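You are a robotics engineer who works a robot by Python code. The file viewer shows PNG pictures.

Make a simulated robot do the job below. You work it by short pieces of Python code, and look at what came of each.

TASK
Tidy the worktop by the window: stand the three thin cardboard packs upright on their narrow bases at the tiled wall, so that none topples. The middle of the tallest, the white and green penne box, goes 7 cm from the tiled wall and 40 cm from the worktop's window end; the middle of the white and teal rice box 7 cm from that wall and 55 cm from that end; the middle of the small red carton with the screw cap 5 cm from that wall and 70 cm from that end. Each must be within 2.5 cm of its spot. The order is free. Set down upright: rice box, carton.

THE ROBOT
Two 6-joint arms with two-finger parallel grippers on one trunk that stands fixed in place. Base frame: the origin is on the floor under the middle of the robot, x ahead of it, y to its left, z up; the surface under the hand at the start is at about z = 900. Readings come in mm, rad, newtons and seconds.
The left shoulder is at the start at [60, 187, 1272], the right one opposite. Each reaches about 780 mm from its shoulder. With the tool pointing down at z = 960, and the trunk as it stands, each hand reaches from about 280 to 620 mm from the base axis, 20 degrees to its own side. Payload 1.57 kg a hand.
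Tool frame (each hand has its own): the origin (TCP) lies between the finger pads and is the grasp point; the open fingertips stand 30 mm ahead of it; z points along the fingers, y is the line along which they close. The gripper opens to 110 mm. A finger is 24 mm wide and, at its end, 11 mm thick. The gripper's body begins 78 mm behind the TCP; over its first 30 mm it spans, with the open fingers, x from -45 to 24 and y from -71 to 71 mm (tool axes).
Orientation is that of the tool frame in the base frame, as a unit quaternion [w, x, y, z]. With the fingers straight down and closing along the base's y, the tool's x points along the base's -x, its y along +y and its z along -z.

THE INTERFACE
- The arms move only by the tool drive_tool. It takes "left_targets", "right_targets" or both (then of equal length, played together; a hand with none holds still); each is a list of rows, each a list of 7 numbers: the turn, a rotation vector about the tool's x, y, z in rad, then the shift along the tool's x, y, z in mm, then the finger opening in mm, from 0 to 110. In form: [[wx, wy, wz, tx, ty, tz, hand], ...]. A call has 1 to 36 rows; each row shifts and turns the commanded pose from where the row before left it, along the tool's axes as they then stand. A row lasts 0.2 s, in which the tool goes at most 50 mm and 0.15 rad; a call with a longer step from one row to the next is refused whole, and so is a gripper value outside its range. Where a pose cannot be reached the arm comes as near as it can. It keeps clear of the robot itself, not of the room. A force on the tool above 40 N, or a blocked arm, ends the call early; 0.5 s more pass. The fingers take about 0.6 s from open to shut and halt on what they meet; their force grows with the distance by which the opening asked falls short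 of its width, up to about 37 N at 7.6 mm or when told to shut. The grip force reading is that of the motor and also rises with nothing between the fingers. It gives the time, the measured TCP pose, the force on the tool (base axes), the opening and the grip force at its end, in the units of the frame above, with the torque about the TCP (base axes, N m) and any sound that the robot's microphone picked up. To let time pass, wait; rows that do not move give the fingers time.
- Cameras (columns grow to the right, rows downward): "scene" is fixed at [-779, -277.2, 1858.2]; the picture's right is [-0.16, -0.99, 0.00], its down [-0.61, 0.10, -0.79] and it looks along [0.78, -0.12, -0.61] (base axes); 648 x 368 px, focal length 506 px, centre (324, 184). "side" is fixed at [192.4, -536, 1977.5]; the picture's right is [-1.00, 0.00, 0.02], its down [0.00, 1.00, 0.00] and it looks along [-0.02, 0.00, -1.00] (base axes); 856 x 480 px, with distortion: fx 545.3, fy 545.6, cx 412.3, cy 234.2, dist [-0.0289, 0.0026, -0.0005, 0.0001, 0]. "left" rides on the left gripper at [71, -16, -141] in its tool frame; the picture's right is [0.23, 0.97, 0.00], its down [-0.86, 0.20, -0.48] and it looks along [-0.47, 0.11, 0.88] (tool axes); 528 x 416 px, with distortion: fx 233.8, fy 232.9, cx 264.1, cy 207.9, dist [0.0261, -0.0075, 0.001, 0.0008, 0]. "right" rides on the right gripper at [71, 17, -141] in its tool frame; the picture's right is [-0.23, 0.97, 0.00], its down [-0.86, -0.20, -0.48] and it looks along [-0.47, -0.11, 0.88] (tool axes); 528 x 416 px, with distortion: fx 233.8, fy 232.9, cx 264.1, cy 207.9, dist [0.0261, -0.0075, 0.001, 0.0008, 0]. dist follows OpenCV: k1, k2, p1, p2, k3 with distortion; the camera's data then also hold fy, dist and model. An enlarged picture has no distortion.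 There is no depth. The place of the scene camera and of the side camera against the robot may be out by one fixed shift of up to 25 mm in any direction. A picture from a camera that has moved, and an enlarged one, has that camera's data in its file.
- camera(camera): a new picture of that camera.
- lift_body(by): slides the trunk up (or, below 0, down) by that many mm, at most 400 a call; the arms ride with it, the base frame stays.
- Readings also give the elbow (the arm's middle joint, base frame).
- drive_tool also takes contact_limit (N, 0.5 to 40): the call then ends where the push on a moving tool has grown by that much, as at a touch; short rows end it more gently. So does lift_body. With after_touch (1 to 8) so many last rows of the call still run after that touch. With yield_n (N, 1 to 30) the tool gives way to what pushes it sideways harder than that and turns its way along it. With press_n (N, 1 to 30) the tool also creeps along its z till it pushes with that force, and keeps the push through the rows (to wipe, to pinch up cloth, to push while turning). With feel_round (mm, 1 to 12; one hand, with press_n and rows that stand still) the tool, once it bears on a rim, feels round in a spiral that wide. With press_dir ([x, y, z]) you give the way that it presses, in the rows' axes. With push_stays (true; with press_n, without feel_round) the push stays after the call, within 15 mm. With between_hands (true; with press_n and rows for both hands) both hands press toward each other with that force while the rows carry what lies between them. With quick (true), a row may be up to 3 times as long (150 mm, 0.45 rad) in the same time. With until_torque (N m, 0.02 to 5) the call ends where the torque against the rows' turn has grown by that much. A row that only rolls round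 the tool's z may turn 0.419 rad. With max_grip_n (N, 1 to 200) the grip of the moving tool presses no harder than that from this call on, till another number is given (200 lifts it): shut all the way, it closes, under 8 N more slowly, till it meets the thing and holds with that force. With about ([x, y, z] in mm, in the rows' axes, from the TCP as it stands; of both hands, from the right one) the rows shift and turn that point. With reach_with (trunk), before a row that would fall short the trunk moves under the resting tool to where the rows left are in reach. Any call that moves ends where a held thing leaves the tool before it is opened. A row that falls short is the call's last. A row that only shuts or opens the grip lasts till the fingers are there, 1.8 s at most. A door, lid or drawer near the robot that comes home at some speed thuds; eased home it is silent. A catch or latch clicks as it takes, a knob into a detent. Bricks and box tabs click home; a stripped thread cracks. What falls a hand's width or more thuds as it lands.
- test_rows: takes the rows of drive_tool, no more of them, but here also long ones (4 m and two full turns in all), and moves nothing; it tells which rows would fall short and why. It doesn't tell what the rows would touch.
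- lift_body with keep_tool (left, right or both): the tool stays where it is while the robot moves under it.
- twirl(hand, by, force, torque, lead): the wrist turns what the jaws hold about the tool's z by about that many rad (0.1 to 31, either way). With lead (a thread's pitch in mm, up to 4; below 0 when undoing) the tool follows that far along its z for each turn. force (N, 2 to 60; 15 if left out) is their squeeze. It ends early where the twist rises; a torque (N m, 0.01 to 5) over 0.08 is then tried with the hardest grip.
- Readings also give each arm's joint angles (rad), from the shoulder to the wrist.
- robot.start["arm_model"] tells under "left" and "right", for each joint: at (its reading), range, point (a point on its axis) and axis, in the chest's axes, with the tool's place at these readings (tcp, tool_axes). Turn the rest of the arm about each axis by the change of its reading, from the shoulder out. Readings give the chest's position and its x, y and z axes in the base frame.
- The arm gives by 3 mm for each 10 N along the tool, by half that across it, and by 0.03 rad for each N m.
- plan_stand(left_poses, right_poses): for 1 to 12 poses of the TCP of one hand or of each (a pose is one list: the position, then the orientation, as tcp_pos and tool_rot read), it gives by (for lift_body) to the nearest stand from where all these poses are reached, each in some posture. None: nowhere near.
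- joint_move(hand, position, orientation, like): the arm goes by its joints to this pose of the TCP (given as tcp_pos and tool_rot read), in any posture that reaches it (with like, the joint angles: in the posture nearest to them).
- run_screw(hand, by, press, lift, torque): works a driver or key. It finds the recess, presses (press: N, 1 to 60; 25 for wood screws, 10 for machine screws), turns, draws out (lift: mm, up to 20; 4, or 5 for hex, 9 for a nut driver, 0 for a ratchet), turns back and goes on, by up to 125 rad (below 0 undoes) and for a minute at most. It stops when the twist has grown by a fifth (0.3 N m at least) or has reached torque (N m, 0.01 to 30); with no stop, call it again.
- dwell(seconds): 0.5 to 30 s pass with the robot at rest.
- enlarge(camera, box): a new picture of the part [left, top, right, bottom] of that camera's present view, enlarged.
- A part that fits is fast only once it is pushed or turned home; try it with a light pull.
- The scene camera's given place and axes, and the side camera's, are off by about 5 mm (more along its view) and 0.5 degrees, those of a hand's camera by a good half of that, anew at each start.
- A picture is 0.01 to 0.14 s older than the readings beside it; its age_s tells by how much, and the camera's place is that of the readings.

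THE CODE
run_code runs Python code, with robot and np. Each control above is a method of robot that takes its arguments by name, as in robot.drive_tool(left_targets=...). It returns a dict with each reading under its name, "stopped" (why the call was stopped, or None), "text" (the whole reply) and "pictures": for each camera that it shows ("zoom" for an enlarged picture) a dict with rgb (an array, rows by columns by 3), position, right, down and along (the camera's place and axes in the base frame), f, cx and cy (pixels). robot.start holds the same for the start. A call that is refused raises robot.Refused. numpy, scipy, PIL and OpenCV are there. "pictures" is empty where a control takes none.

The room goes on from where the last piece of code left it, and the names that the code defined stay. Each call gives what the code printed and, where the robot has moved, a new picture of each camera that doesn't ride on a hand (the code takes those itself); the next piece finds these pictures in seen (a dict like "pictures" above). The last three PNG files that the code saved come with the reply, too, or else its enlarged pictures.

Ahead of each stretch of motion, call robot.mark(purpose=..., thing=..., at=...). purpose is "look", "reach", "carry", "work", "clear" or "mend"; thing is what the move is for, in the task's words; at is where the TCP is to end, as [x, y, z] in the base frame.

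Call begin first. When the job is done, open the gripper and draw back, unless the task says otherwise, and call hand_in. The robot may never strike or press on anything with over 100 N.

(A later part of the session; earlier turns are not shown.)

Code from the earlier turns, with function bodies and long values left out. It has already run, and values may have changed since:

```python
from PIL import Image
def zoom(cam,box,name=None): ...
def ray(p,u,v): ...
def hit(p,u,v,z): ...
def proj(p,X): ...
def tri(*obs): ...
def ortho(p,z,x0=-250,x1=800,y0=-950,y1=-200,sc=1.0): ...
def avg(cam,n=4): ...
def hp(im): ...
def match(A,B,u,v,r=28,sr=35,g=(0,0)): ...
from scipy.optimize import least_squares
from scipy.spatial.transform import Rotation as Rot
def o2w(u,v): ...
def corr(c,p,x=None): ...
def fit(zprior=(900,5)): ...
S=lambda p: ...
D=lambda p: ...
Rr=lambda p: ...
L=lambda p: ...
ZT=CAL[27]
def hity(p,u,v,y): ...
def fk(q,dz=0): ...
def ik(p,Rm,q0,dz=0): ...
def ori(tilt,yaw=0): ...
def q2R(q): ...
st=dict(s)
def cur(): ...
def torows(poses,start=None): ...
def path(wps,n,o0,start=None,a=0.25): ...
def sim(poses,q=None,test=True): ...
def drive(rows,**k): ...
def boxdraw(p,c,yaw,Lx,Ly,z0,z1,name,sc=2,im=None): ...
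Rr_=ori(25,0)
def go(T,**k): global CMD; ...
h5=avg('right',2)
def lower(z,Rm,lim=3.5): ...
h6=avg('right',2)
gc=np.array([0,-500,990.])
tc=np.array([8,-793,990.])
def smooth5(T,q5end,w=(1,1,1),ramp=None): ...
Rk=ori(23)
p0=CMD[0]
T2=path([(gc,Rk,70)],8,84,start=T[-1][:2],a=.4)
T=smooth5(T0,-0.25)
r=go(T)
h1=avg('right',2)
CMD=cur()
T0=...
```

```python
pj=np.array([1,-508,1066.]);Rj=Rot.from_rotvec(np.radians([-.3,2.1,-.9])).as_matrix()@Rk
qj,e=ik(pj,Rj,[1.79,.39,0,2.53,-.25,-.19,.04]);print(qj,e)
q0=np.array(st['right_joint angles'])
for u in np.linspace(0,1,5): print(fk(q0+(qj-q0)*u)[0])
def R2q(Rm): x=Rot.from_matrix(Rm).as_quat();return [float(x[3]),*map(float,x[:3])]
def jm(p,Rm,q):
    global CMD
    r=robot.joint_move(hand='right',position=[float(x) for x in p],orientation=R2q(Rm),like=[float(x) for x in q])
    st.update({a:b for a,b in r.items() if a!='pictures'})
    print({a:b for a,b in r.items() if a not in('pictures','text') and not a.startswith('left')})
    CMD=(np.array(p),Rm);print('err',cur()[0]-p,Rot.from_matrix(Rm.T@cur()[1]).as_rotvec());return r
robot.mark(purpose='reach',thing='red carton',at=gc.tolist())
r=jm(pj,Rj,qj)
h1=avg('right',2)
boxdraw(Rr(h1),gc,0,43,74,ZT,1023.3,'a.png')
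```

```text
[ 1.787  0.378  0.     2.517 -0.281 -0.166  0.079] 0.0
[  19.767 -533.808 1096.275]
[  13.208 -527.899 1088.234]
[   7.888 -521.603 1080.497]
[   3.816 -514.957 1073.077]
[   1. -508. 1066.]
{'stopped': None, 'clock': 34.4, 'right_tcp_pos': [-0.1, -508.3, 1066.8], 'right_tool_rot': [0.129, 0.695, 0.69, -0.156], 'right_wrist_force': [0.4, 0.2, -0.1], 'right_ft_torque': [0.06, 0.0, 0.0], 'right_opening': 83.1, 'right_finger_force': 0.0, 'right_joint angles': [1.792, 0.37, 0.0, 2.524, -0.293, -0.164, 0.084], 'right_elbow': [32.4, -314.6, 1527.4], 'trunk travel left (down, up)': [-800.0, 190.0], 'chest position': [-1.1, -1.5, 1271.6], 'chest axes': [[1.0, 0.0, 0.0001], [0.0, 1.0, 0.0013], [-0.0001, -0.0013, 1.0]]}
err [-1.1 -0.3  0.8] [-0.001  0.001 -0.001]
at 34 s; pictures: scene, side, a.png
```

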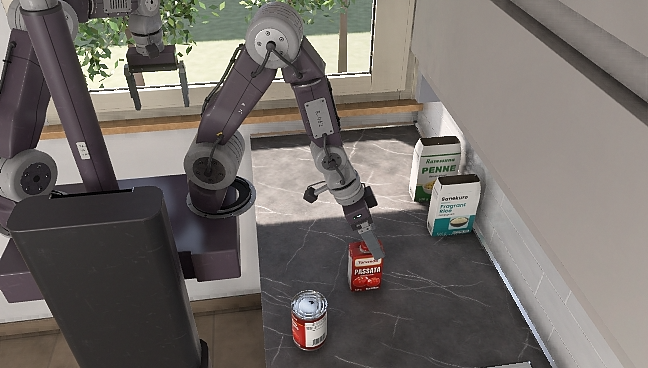

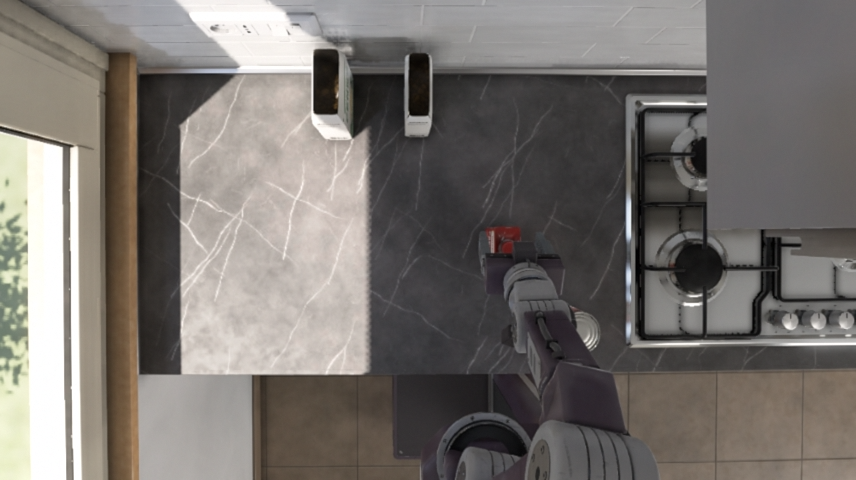

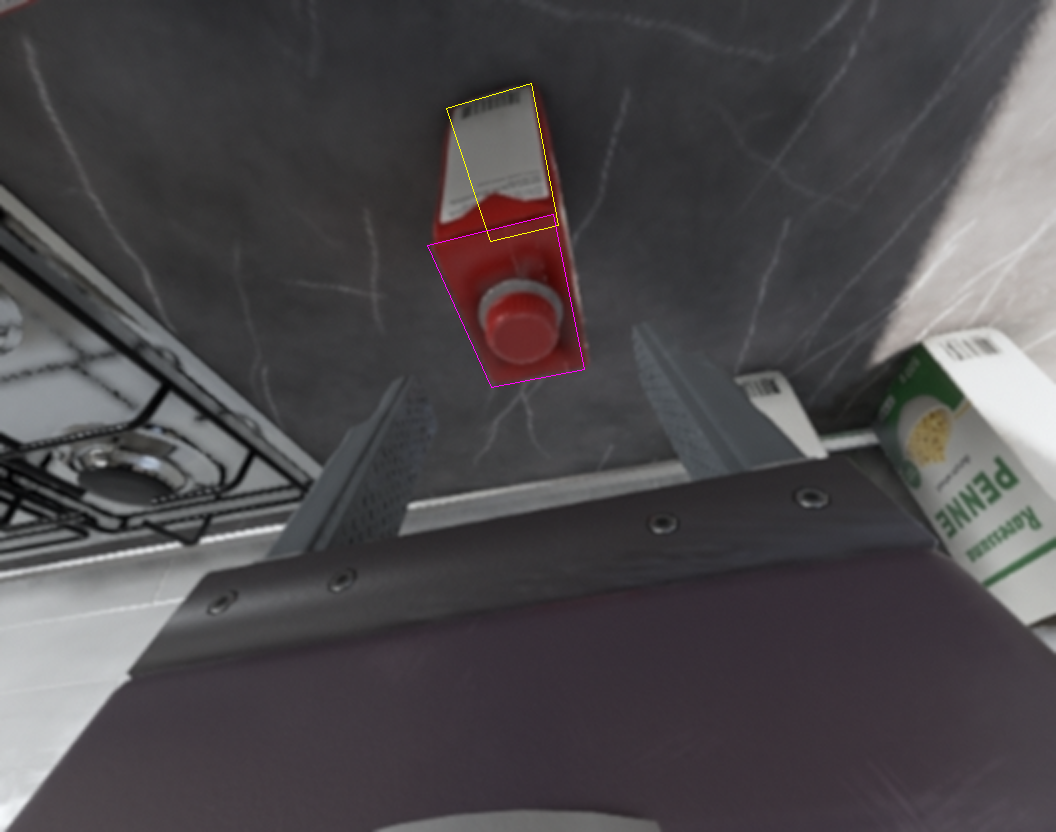

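```python
gc=np.array([0.5,-499,990.])
robot.mark(purpose='reach',thing='red carton',at=gc.tolist())
r=go(path([(gc,Rk,70)],7,84,start=CMD,a=.4))
h2=avg('right',2)
if r['stopped'] is None and np.linalg.norm(cur()[0]-gc)<4 and np.linalg.norm(r['right_wrist_force'])<3:
    r=drive([[0,0,0,0,0,0,0]],max_grip_n=26)
    gz=cur()
    h3=avg('right',2)
    if 36<r['right_opening']<52:
        robot.mark(purpose='carry',thing='red carton',at=tc.tolist())
        r=go(path([(gc+[0,-6,42],Rk,0)],4,0,start=CMD,a=.5))
    h4=avg('right',2)
    Image.fromarray(np.hstack([h[ 'rgb'][:280,150:380] for h in(h2,h3,h4)])).resize((1380,560),Image.BICUBIC).save('a.png')
q0=np.array(st['right_joint angles'])
for pj in([8,-640,1035.],[8,-775,1025.]):
    qj,e=ik(np.array(pj),Rk,[1.67,1.2,0,1,0,.5,0]);print(qj,e)
    for u in np.linspace(0,1,7):
        a,b,_=fk(q0+(qj-q0)*u);print(a.round(0),np.degrees(Rot.from_matrix(b@Rk.T).as_rotvec()).round(1))
```

```text
{'stopped': None, 'clock': 36.8, 'right_tcp_pos': [1.0, -500.4, 990.5], 'right_tool_rot': [0.142, 0.692, 0.693, -0.142], 'right_wrist_force': [-0.6, 0.1, 0.4], 'right_ft_torque': [0.0, -0.02, -0.04], 'right_opening': 71.4, 'right_finger_force': 0.1, 'right_joint angles': [1.843, 0.707, 0.0, 2.52, -0.23, -0.489, -0.049], 'right_elbow': [2.5, -390.7, 1467.1], "right joints allow a turn about the tool's z of": [2.967, -2.967], 'trunk travel left (down, up)': [-800.0, 190.0], 'chest position': [-1.1, -1.8, 1271.6], 'chest axes': [[1.0, 0.0, 0.0002], [0.0, 1.0, 0.0015], [-0.0002, -0.0015, 1.0]]}
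err [ 0.5 -1.4  0.5] [-0.    -0.003 -0.001]
{'stopped': None, 'clock': 38.4, 'right_tcp_pos': [1.1, -500.5, 990.9], 'right_tool_rot': [0.141, 0.692, 0.693, -0.141], 'right_wrist_force': [-0.4, -2.1, 4.1], 'right_mean force': [-0.13, -0.66, 0.82], 'right_ft_torque': [0.02, -0.03, 0.0], 'right_opening': 46.5, 'right_finger_force': 22.3, 'right_joint angles': [1.841, 0.703, 0.0, 2.52, -0.232, -0.485, -0.047], 'right_elbow': [3.6, -392.6, 1470.4], "right joints allow a turn about the tool's z of": [2.967, -2.967], 'trunk travel left (down, up)': [-800.0, 190.0], 'chest position': [-1.1, -2.0, 1271.6], 'chest axes': [[1.0, 0.0, 0.0002], [0.0, 1.0, 0.0017], [-0.0002, -0.0017, 1.0]]}
{'stopped': None, 'clock': 39.8, 'right_tcp_pos': [0.6, -506.2, 1033.0], 'right_tool_rot': [0.141, 0.692, 0.694, -0.14], 'right_wrist_force': [-0.7, 0.0, -5.4], 'right_ft_torque': [0.0, -0.02, -0.03], 'right_opening': 46.5, 'right_finger_force': 22.7, 'right_joint angles': [1.838, 0.515, 0.0, 2.525, -0.354, -0.307, 0.091], 'right_elbow': [12.5, -352.0, 1504.5], "right joints allow a turn about the tool's z of": [2.967, -3.142], 'trunk travel left (down, up)': [-800.0, 190.0], 'chest position': [-1.0, -2.4, 1271.6], 'chest axes': [[1.0, 0.0, 0.0001], [0.0, 1.0, 0.0021], [-0.0001, -0.0021, 1.0]]}
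err [ 0.1 -1.2  1. ] [-0.002  0.001 -0.002]
[ 1.715  0.72   0.     1.929  0.537  0.11  -0.668] 0.0
[   0. -503. 1034.] [-0.1 -0.   0.1]
[ -13. -526. 1032.] [ 0.1  2.7 -0.7]
[ -21. -548. 1031.] [ 0.5  4.3 -1.2]
[ -22. -570. 1030.] [ 0.9  4.8 -1.6]
[ -18. -592. 1031.] [ 1.1  4.1 -1.5]
[  -7. -615. 1032.] [ 0.8  2.5 -1. ]
[   8. -640. 1035.] [ 0.  0. -0.]
[ 1.676  1.116  0.     1.071  0.078  0.556 -0.163] 0.0
[   0. -503. 1034.] [-0.1 -0.   0.1]
[ -20. -559. 1026.] [ 0.1  2.8 -0.6]
[ -31. -611. 1022.] [ 0.3  4.4 -1.4]
[ -33. -660. 1019.] [ 0.4  4.8 -1.9]
[ -27. -704. 1019.] [ 0.4  4.1 -2. ]
[ -13. -743. 1021.] [ 0.2  2.4 -1.4]
[   8. -775. 1025.] [ 0. -0. -0.]
at 40 s; pictures: scene, side, a.png
```

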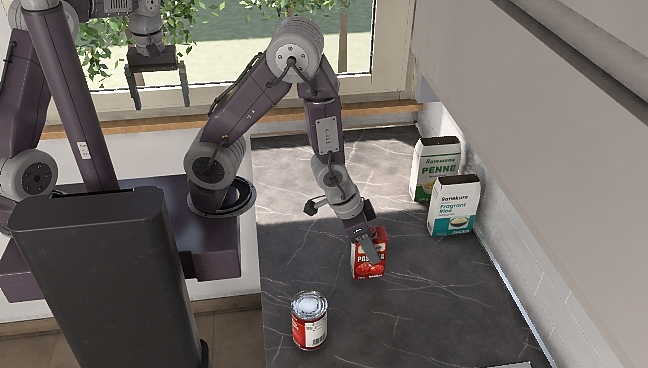

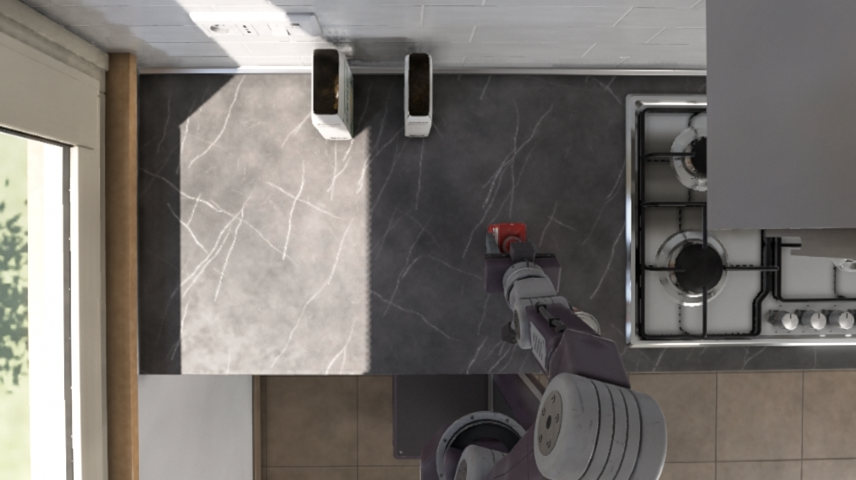

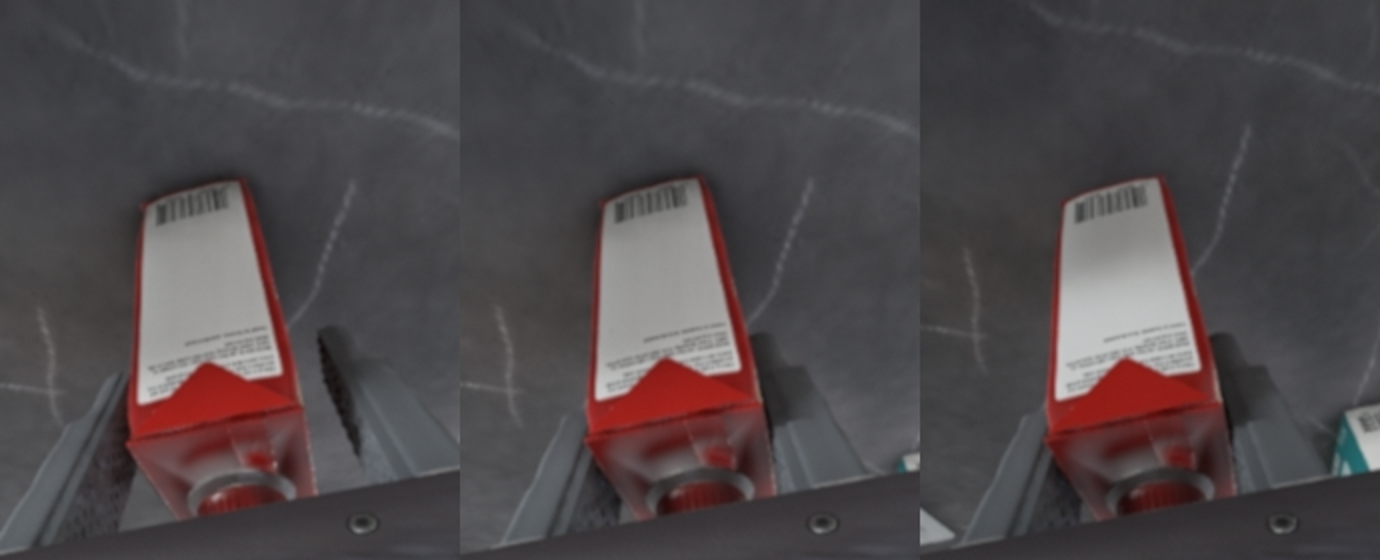

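```python
tc=np.array([7.5,-792,990.])
robot.mark(purpose='carry',thing='red carton',at=tc.tolist())
pj=np.array([7.5,-778,1022.]);qj,e=ik(pj,Rk,[1.67,1.2,0,1,0,.5,0])
r=jm(pj,Rk,qj)
h5=avg('right',2)
if r['stopped'] is None and r['right_wrist_force'][2]<-3.5:
    r=go(path([(tc+[0,0,8],Rk,0)],3,0,start=CMD,a=.5))
    if r['stopped'] is None and r['right_wrist_force'][2]<-3.5:
        r=lower(988.5,Rk,lim=7)
h6=avg('right',2)
Image.fromarray(np.hstack([h[ 'rgb'][:280,150:380] for h in(h4,h5,h6)])).resize((1380,560),Image.BICUBIC).save('a.png')
z=zoom('scene',[410,205,540,290],'b.png')
```

```text
Traceback (most recent call last):
  File "code25", line 4, in <module>
    r=jm(pj,Rk,qj)
  File "code23", line 8, in jm
    r=robot.joint_move(hand='right',position=[float(x) for x in p],orientation=R2q(Rm),like=[float(x) for x in q])
Refused: it found no way there; nothing moved
at 40 s; pictures: scene, side
```

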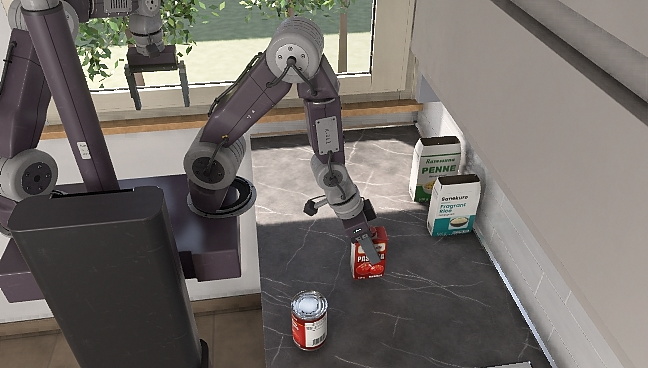

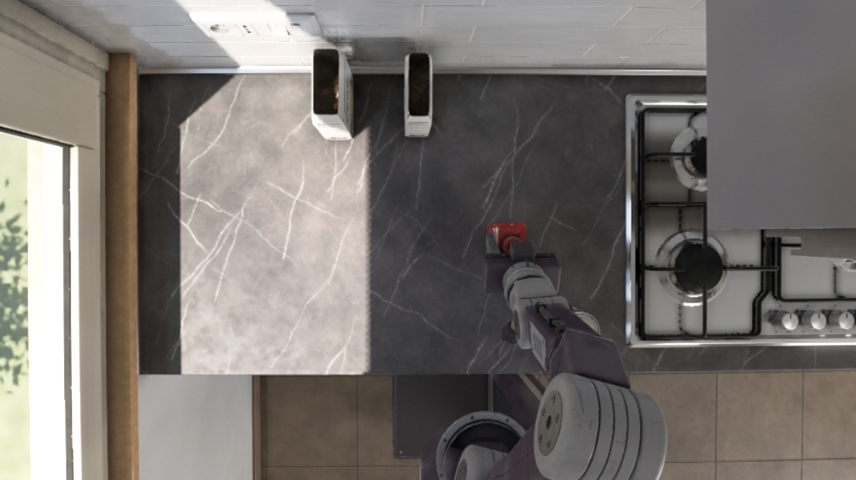

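```python
for n in(11,12,13):
    print(n)
    T0=path([(np.array([22,-610,1034.]),Rk,0),(tc+[1,20,32],Rk,0),(tc+[0,0,9],Rk,0)],n,0,start=CMD,a=.35)
    T=smooth5(T0,0.07,w=(1,1,.3))
    print(robot.test_rows(right_targets=torows(T,CMD))['text'])
```

```text
11
[   3. -512. 1032.] [ 1.81  0.53  0.    2.49 -0.34 -0.28  0.11] [-0.  0. -0.]
[   9. -533. 1033.] [ 1.77  0.55  0.    2.41 -0.31 -0.23  0.14] [-0.   0.1 -0.7]
[  17. -563. 1034.] [ 1.71  0.58  0.    2.29 -0.27 -0.14  0.16] [-0.1  0.3 -1.6]
[  22. -599. 1034.] [ 1.67  0.64  0.    2.14 -0.22 -0.04  0.17] [-0.2  0.6 -2.9]
[  21. -635. 1034.] [ 1.65  0.71  0.    1.97 -0.17  0.06  0.15] [-0.2  0.9 -4.1]
[  18. -674. 1033.] [ 1.65  0.8   0.    1.77 -0.11  0.18  0.11] [-0.2  1.  -4.8]
[  14. -713. 1030.] [ 1.65  0.9   0.    1.54 -0.06  0.3   0.05] [-0.1  1.  -4.7]
[  10. -748. 1026.] [ 1.66  1.01  0.    1.3  -0.01  0.43 -0.02] [ 0.   0.8 -3.6]
[   8. -774. 1021.] [ 1.66  1.12  0.    1.09  0.03  0.54 -0.08] [ 0.1  0.5 -2.1]
[   8. -788. 1006.] [ 1.67  1.22  0.    0.93  0.06  0.59 -0.13] [ 0.   0.1 -0.6]
[   8. -792.  999.] [ 1.67  1.26  0.    0.88  0.07  0.61 -0.15] [ 0.  0. -0.]
every row is in reach
12
[   2. -511. 1032.] [ 1.82  0.53  0.    2.49 -0.35 -0.29  0.1 ] [-0.  0. -0.]
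[   8. -528. 1033.] [ 1.78  0.54  0.    2.43 -0.32 -0.24  0.13] [-0.   0.1 -0.5]
[  15. -555. 1034.] [ 1.72  0.57  0.    2.33 -0.28 -0.17  0.16] [-0.1  0.3 -1.4]
[  21. -587. 1034.] [ 1.68  0.62  0.    2.19 -0.24 -0.08  0.17] [-0.1  0.5 -2.4]
[  22. -620. 1034.] [ 1.66  0.68  0.    2.04 -0.19  0.02  0.16] [-0.2  0.8 -3.6]
[  20. -655. 1033.] [ 1.65  0.75  0.    1.87 -0.14  0.12  0.13] [-0.2  1.  -4.6]
[  17. -691. 1032.] [ 1.65  0.84  0.    1.67 -0.09  0.23  0.09] [-0.1  1.  -4.9]
[  13. -725. 1029.] [ 1.65  0.93  0.    1.46 -0.04  0.34  0.03] [-0.   0.9 -4.4]
[  10. -755. 1025.] [ 1.66  1.04  0.    1.24  0.    0.46 -0.04] [ 0.   0.7 -3.3]
[   8. -777. 1020.] [ 1.67  1.13  0.    1.06  0.03  0.55 -0.09] [ 0.1  0.4 -1.9]
[   8. -788. 1005.] [ 1.67  1.22  0.    0.93  0.06  0.59 -0.13] [ 0.   0.1 -0.5]
[   8. -792.  999.] [ 1.67  1.26  0.    0.88  0.07  0.61 -0.15] [ 0.  0. -0.]
every row is in reach
13
[   2. -510. 1032.] [ 1.82  0.53  0.    2.5  -0.35 -0.29  0.1 ] [ 0. -0.  0.]
[   7. -525. 1033.] [ 1.78  0.54  0.    2.44 -0.32 -0.25  0.13] [-0.   0.1 -0.4]
[  13. -548. 1034.] [ 1.74  0.57  0.    2.35 -0.29 -0.18  0.15] [-0.1  0.2 -1.1]
[  19. -576. 1034.] [ 1.69  0.6   0.    2.24 -0.25 -0.11  0.17] [-0.1  0.4 -2.1]
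[  22. -607. 1034.] [ 1.66  0.65  0.    2.1  -0.21 -0.02  0.17] [-0.2  0.7 -3.2]
[  21. -638. 1034.] [ 1.65  0.71  0.    1.95 -0.16  0.07  0.15] [-0.2  0.9 -4.2]
[  19. -671. 1033.] [ 1.65  0.79  0.    1.78 -0.12  0.17  0.12] [-0.2  1.  -4.8]
[  15. -704. 1031.] [ 1.65  0.87  0.    1.59 -0.07  0.27  0.07] [-0.1  1.  -4.8]
[  12. -735. 1028.] [ 1.65  0.97  0.    1.39 -0.03  0.38  0.01] [ 0.   0.9 -4.1]
[   9. -761. 1024.] [ 1.66  1.06  0.    1.19  0.01  0.48 -0.05] [ 0.1  0.6 -2.9]
[   8. -779. 1017.] [ 1.67  1.15  0.    1.03  0.04  0.56 -0.1 ] [ 0.1  0.4 -1.7]
[   8. -789. 1004.] [ 1.67  1.23  0.    0.92  0.06  0.6  -0.14] [ 0.   0.1 -0.5]
[   8. -792.  999.] [ 1.67  1.26  0.    0.88  0.07  0.61 -0.15] [ 0.  0. -0.]
every row is in reach
at 40 s; pictures: scene, side
```

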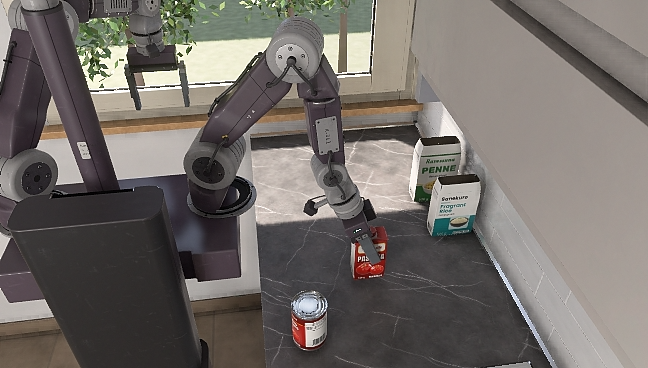

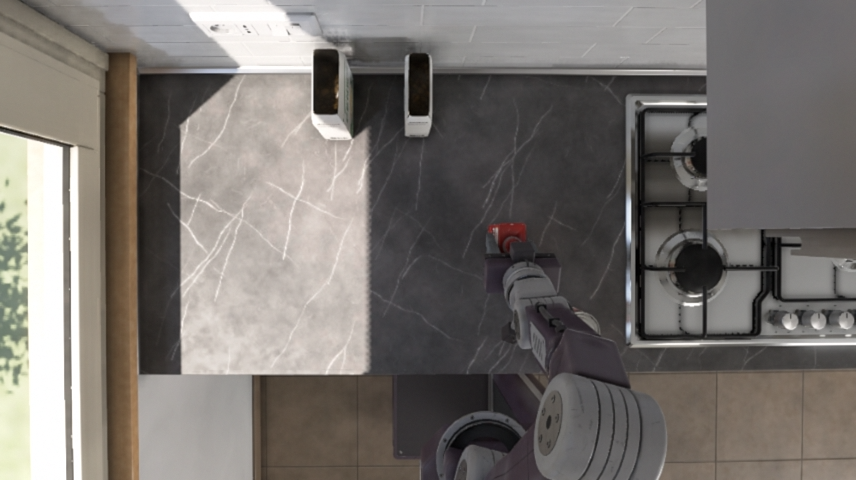

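```python
import io,contextlib
T0=path([(np.array([22,-610,1034.]),Rk,0),(tc+[1,20,32],Rk,0),(tc+[0,0,9],Rk,0)],11,0,start=CMD,a=.35)
with contextlib.redirect_stdout(io.StringIO()): T=smooth5(T0,0.07,w=(1,1,.3))
T[-1]=T0[-1]
robot.mark(purpose='carry',thing='red carton',at=tc.tolist())
r=go(T)
h5=avg('right',2)
if r['stopped'] is None and r['right_wrist_force'][2]<-3.5 and np.linalg.norm(cur()[0]-T[-1][0])<8:
    r=lower(989,Rk,lim=8)
h6=avg('right',2)
Image.fromarray(np.hstack([h[ 'rgb'][:280,150:380] for h in(h4,h5,h6)])).resize((1380,560),Image.BICUBIC).save('a.png')
z=zoom('scene',[410,205,540,290],'b.png')
```

```text
{'stopped': None, 'clock': 43.1, 'right_tcp_pos': [8.1, -789.6, 998.5], 'right_tool_rot': [0.14, 0.693, 0.693, -0.139], 'right_wrist_force': [-0.5, 0.2, -4.9], 'right_ft_torque': [-0.02, -0.04, 0.0], 'right_opening': 46.5, 'right_finger_force': 22.5, 'right_joint angles': [1.676, 1.229, 0.0, 0.932, 0.075, 0.581, -0.159], 'right_elbow': [31.0, -462.4, 1335.9], "right joints allow a turn about the tool's z of": [3.142, -2.793], 'trunk travel left (down, up)': [-800.0, 190.0], 'chest position': [-1.1, -3.7, 1271.5], 'chest axes': [[1.0, 0.0, 0.0], [0.0, 1.0, 0.0031], [0.0, -0.0031, 1.0]]}
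err [ 0.6  2.4 -0.5] [-0.001  0.004  0.   ]
{'stopped': None, 'clock': 44.3, 'right_tcp_pos': [8.3, -791.9, 991.1], 'right_tool_rot': [0.141, 0.692, 0.693, -0.141], 'right_wrist_force': [-1.2, -0.9, -0.8], 'right_ft_torque': [-0.05, -0.03, 0.0], 'right_opening': 46.5, 'right_finger_force': 22.7, 'right_joint angles': [1.674, 1.255, 0.0, 0.908, 0.075, 0.578, -0.159], 'right_elbow': [30.6, -465.6, 1331.4], "right joints allow a turn about the tool's z of": [3.142, -2.793], 'trunk travel left (down, up)': [-800.0, 190.0], 'chest position': [0.4, -2.8, 1272.3], 'chest axes': [[1.0, 0.0, 0.0001], [0.0, 1.0, 0.0023], [-0.0001, -0.0023, 1.0]]}
err [0.8 0.1 2.1] [-0.    -0.    -0.001]
b.png (368, 648, 3) 2188.7 -329.7 -90.9
at 44 s; pictures: scene, side, a.png, b.png
```

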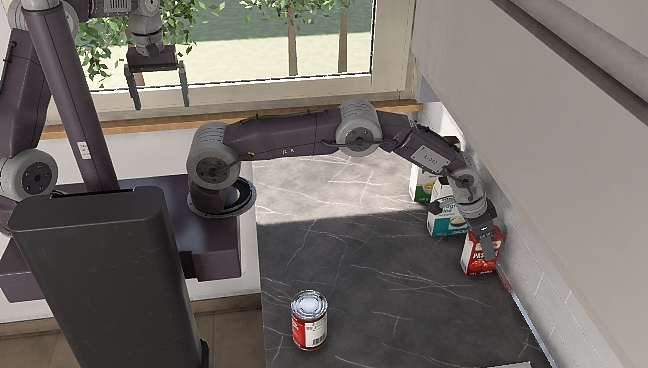

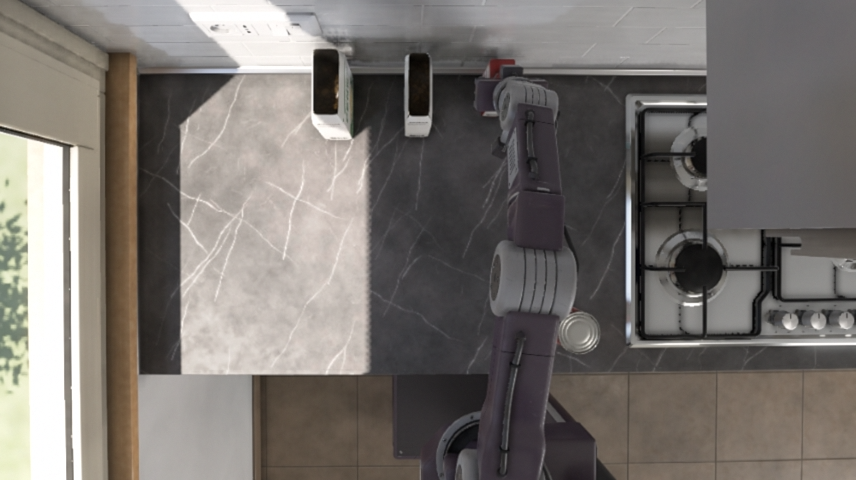

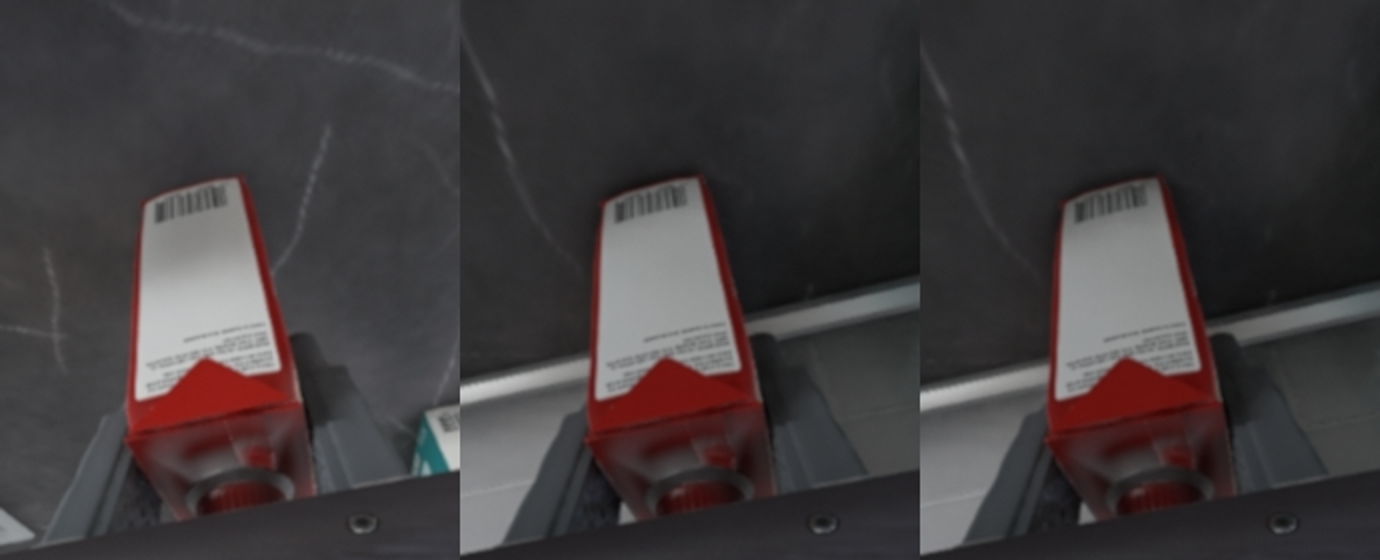

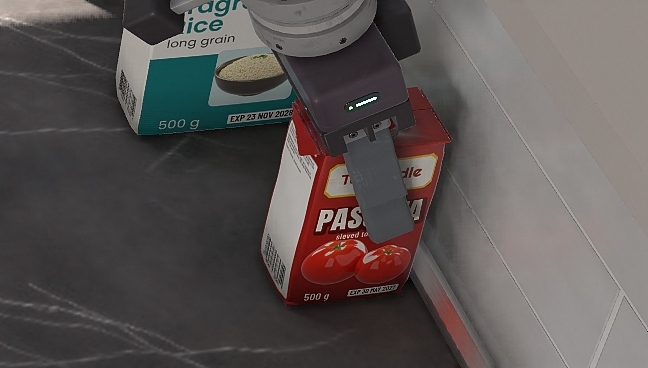

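```python
pe=np.array([25,-645,1115.])
robot.mark(purpose='clear',thing='red carton',at=pe.tolist())
r=go([(CMD[0],Rk,84)])
assert r['right_opening']>78
r=go(path([(CMD[0]+[0,32,55],Rk,84),(pe,ori(16),100)],8,84,start=CMD,a=.35))
zf=zoom('scene',[385,130,535,285],'a.png')
zg=zoom('side',[295,30,545,160],'b.png')
im=None
for c,dims,top in(((307,-769.5),(39,105),1092.5),((155,-769.5),(34,102),1072.8),((8,-791.5),(43,74),1023.3)):
    im=boxdraw(D(zg),c,0,*dims,top,top,'b.png',sc=1,im=im)
```

```text
{'stopped': None, 'clock': 44.8, 'right_tcp_pos': [7.3, -791.2, 987.1], 'right_tool_rot': [0.143, 0.692, 0.693, -0.14], 'right_wrist_force': [0.8, 0.7, 0.3], 'right_mean force': [-0.18, 0.48, -0.24], 'right_ft_torque': [-0.01, -0.01, 0.02], 'right_opening': 83.7, 'right_finger_force': 0.1, 'right_joint angles': [1.674, 1.26, 0.0, 0.906, 0.075, 0.574, -0.159], 'right_elbow': [33.4, -469.7, 1327.8], "right joints allow a turn about the tool's z of": [3.142, -2.793], 'trunk travel left (down, up)': [-800.0, 190.0], 'chest position': [0.5, -2.7, 1272.2], 'chest axes': [[1.0, 0.0, 0.0], [0.0, 1.0, 0.0023], [0.0, -0.0023, 1.0]]}
err [-0.2  0.8 -1.9] [-0.004 -0.002 -0.001]
{'stopped': None, 'clock': 46.9, 'right_tcp_pos': [23.6, -645.1, 1113.3], 'right_tool_rot': [0.099, 0.7, 0.7, -0.098], 'right_wrist_force': [0.5, 0.0, 0.0], 'right_ft_torque': [0.0, 0.03, 0.01], 'right_opening': 98.8, 'right_finger_force': 0.0, 'right_joint angles': [1.663, 0.569, 0.0, 1.745, 0.052, 0.546, -0.133], 'right_elbow': [46.2, -368.4, 1497.6], "right joints allow a turn about the tool's z of": [3.142, -2.793], 'trunk travel left (down, up)': [-800.0, 190.0], 'chest position': [1.1, -1.8, 1270.5], 'chest axes': [[1.0, 0.0, 0.0], [0.0, 1.0, 0.0018], [0.0, -0.0018, 1.0]]}
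err [-1.4 -0.1 -1.7] [-0.001 -0.     0.   ]
a.png (368, 648, 3) 1200.2 1.1 128.2
b.png (479, 856, 3) 1857.3 401.5 715.0
at 47 s; pictures: scene, side, a.png, b.png
```

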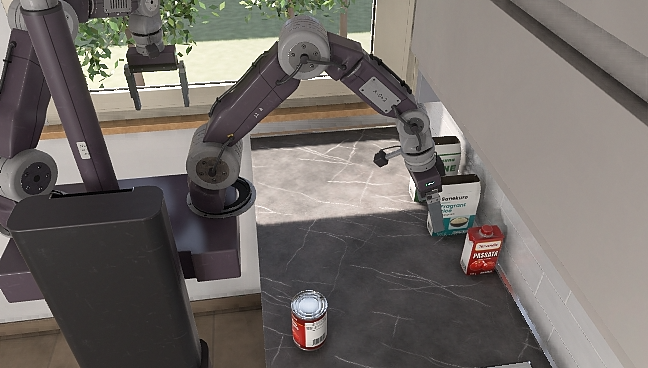

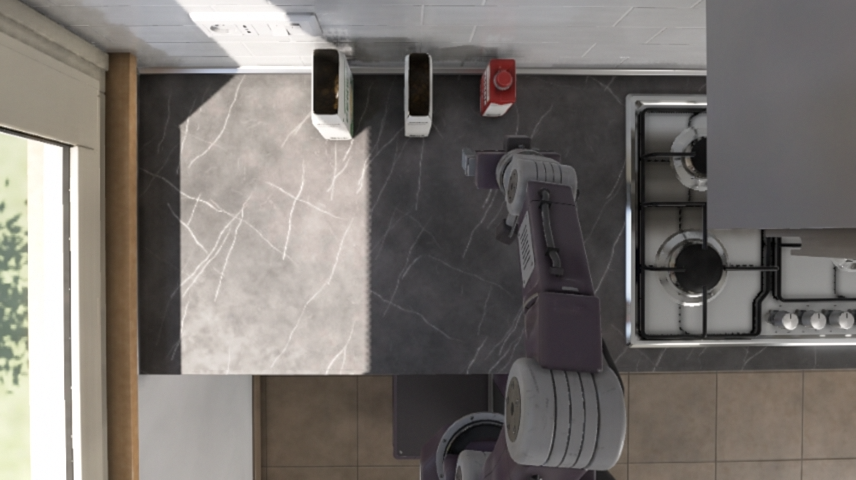

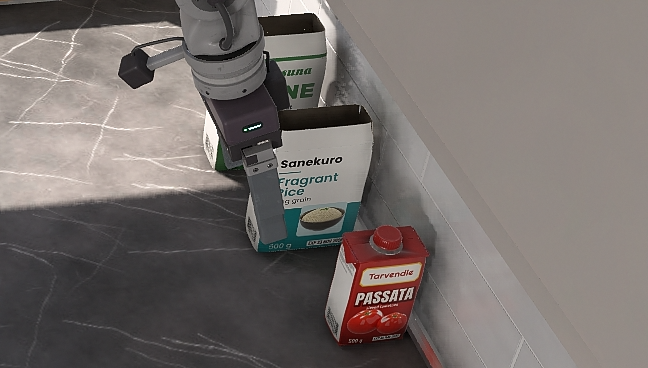

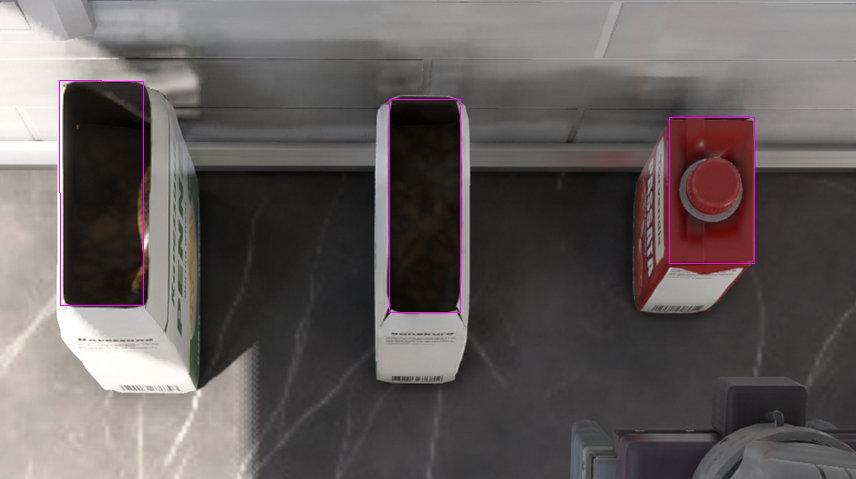

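Request:
hand_in()

```text
Handed in.
```

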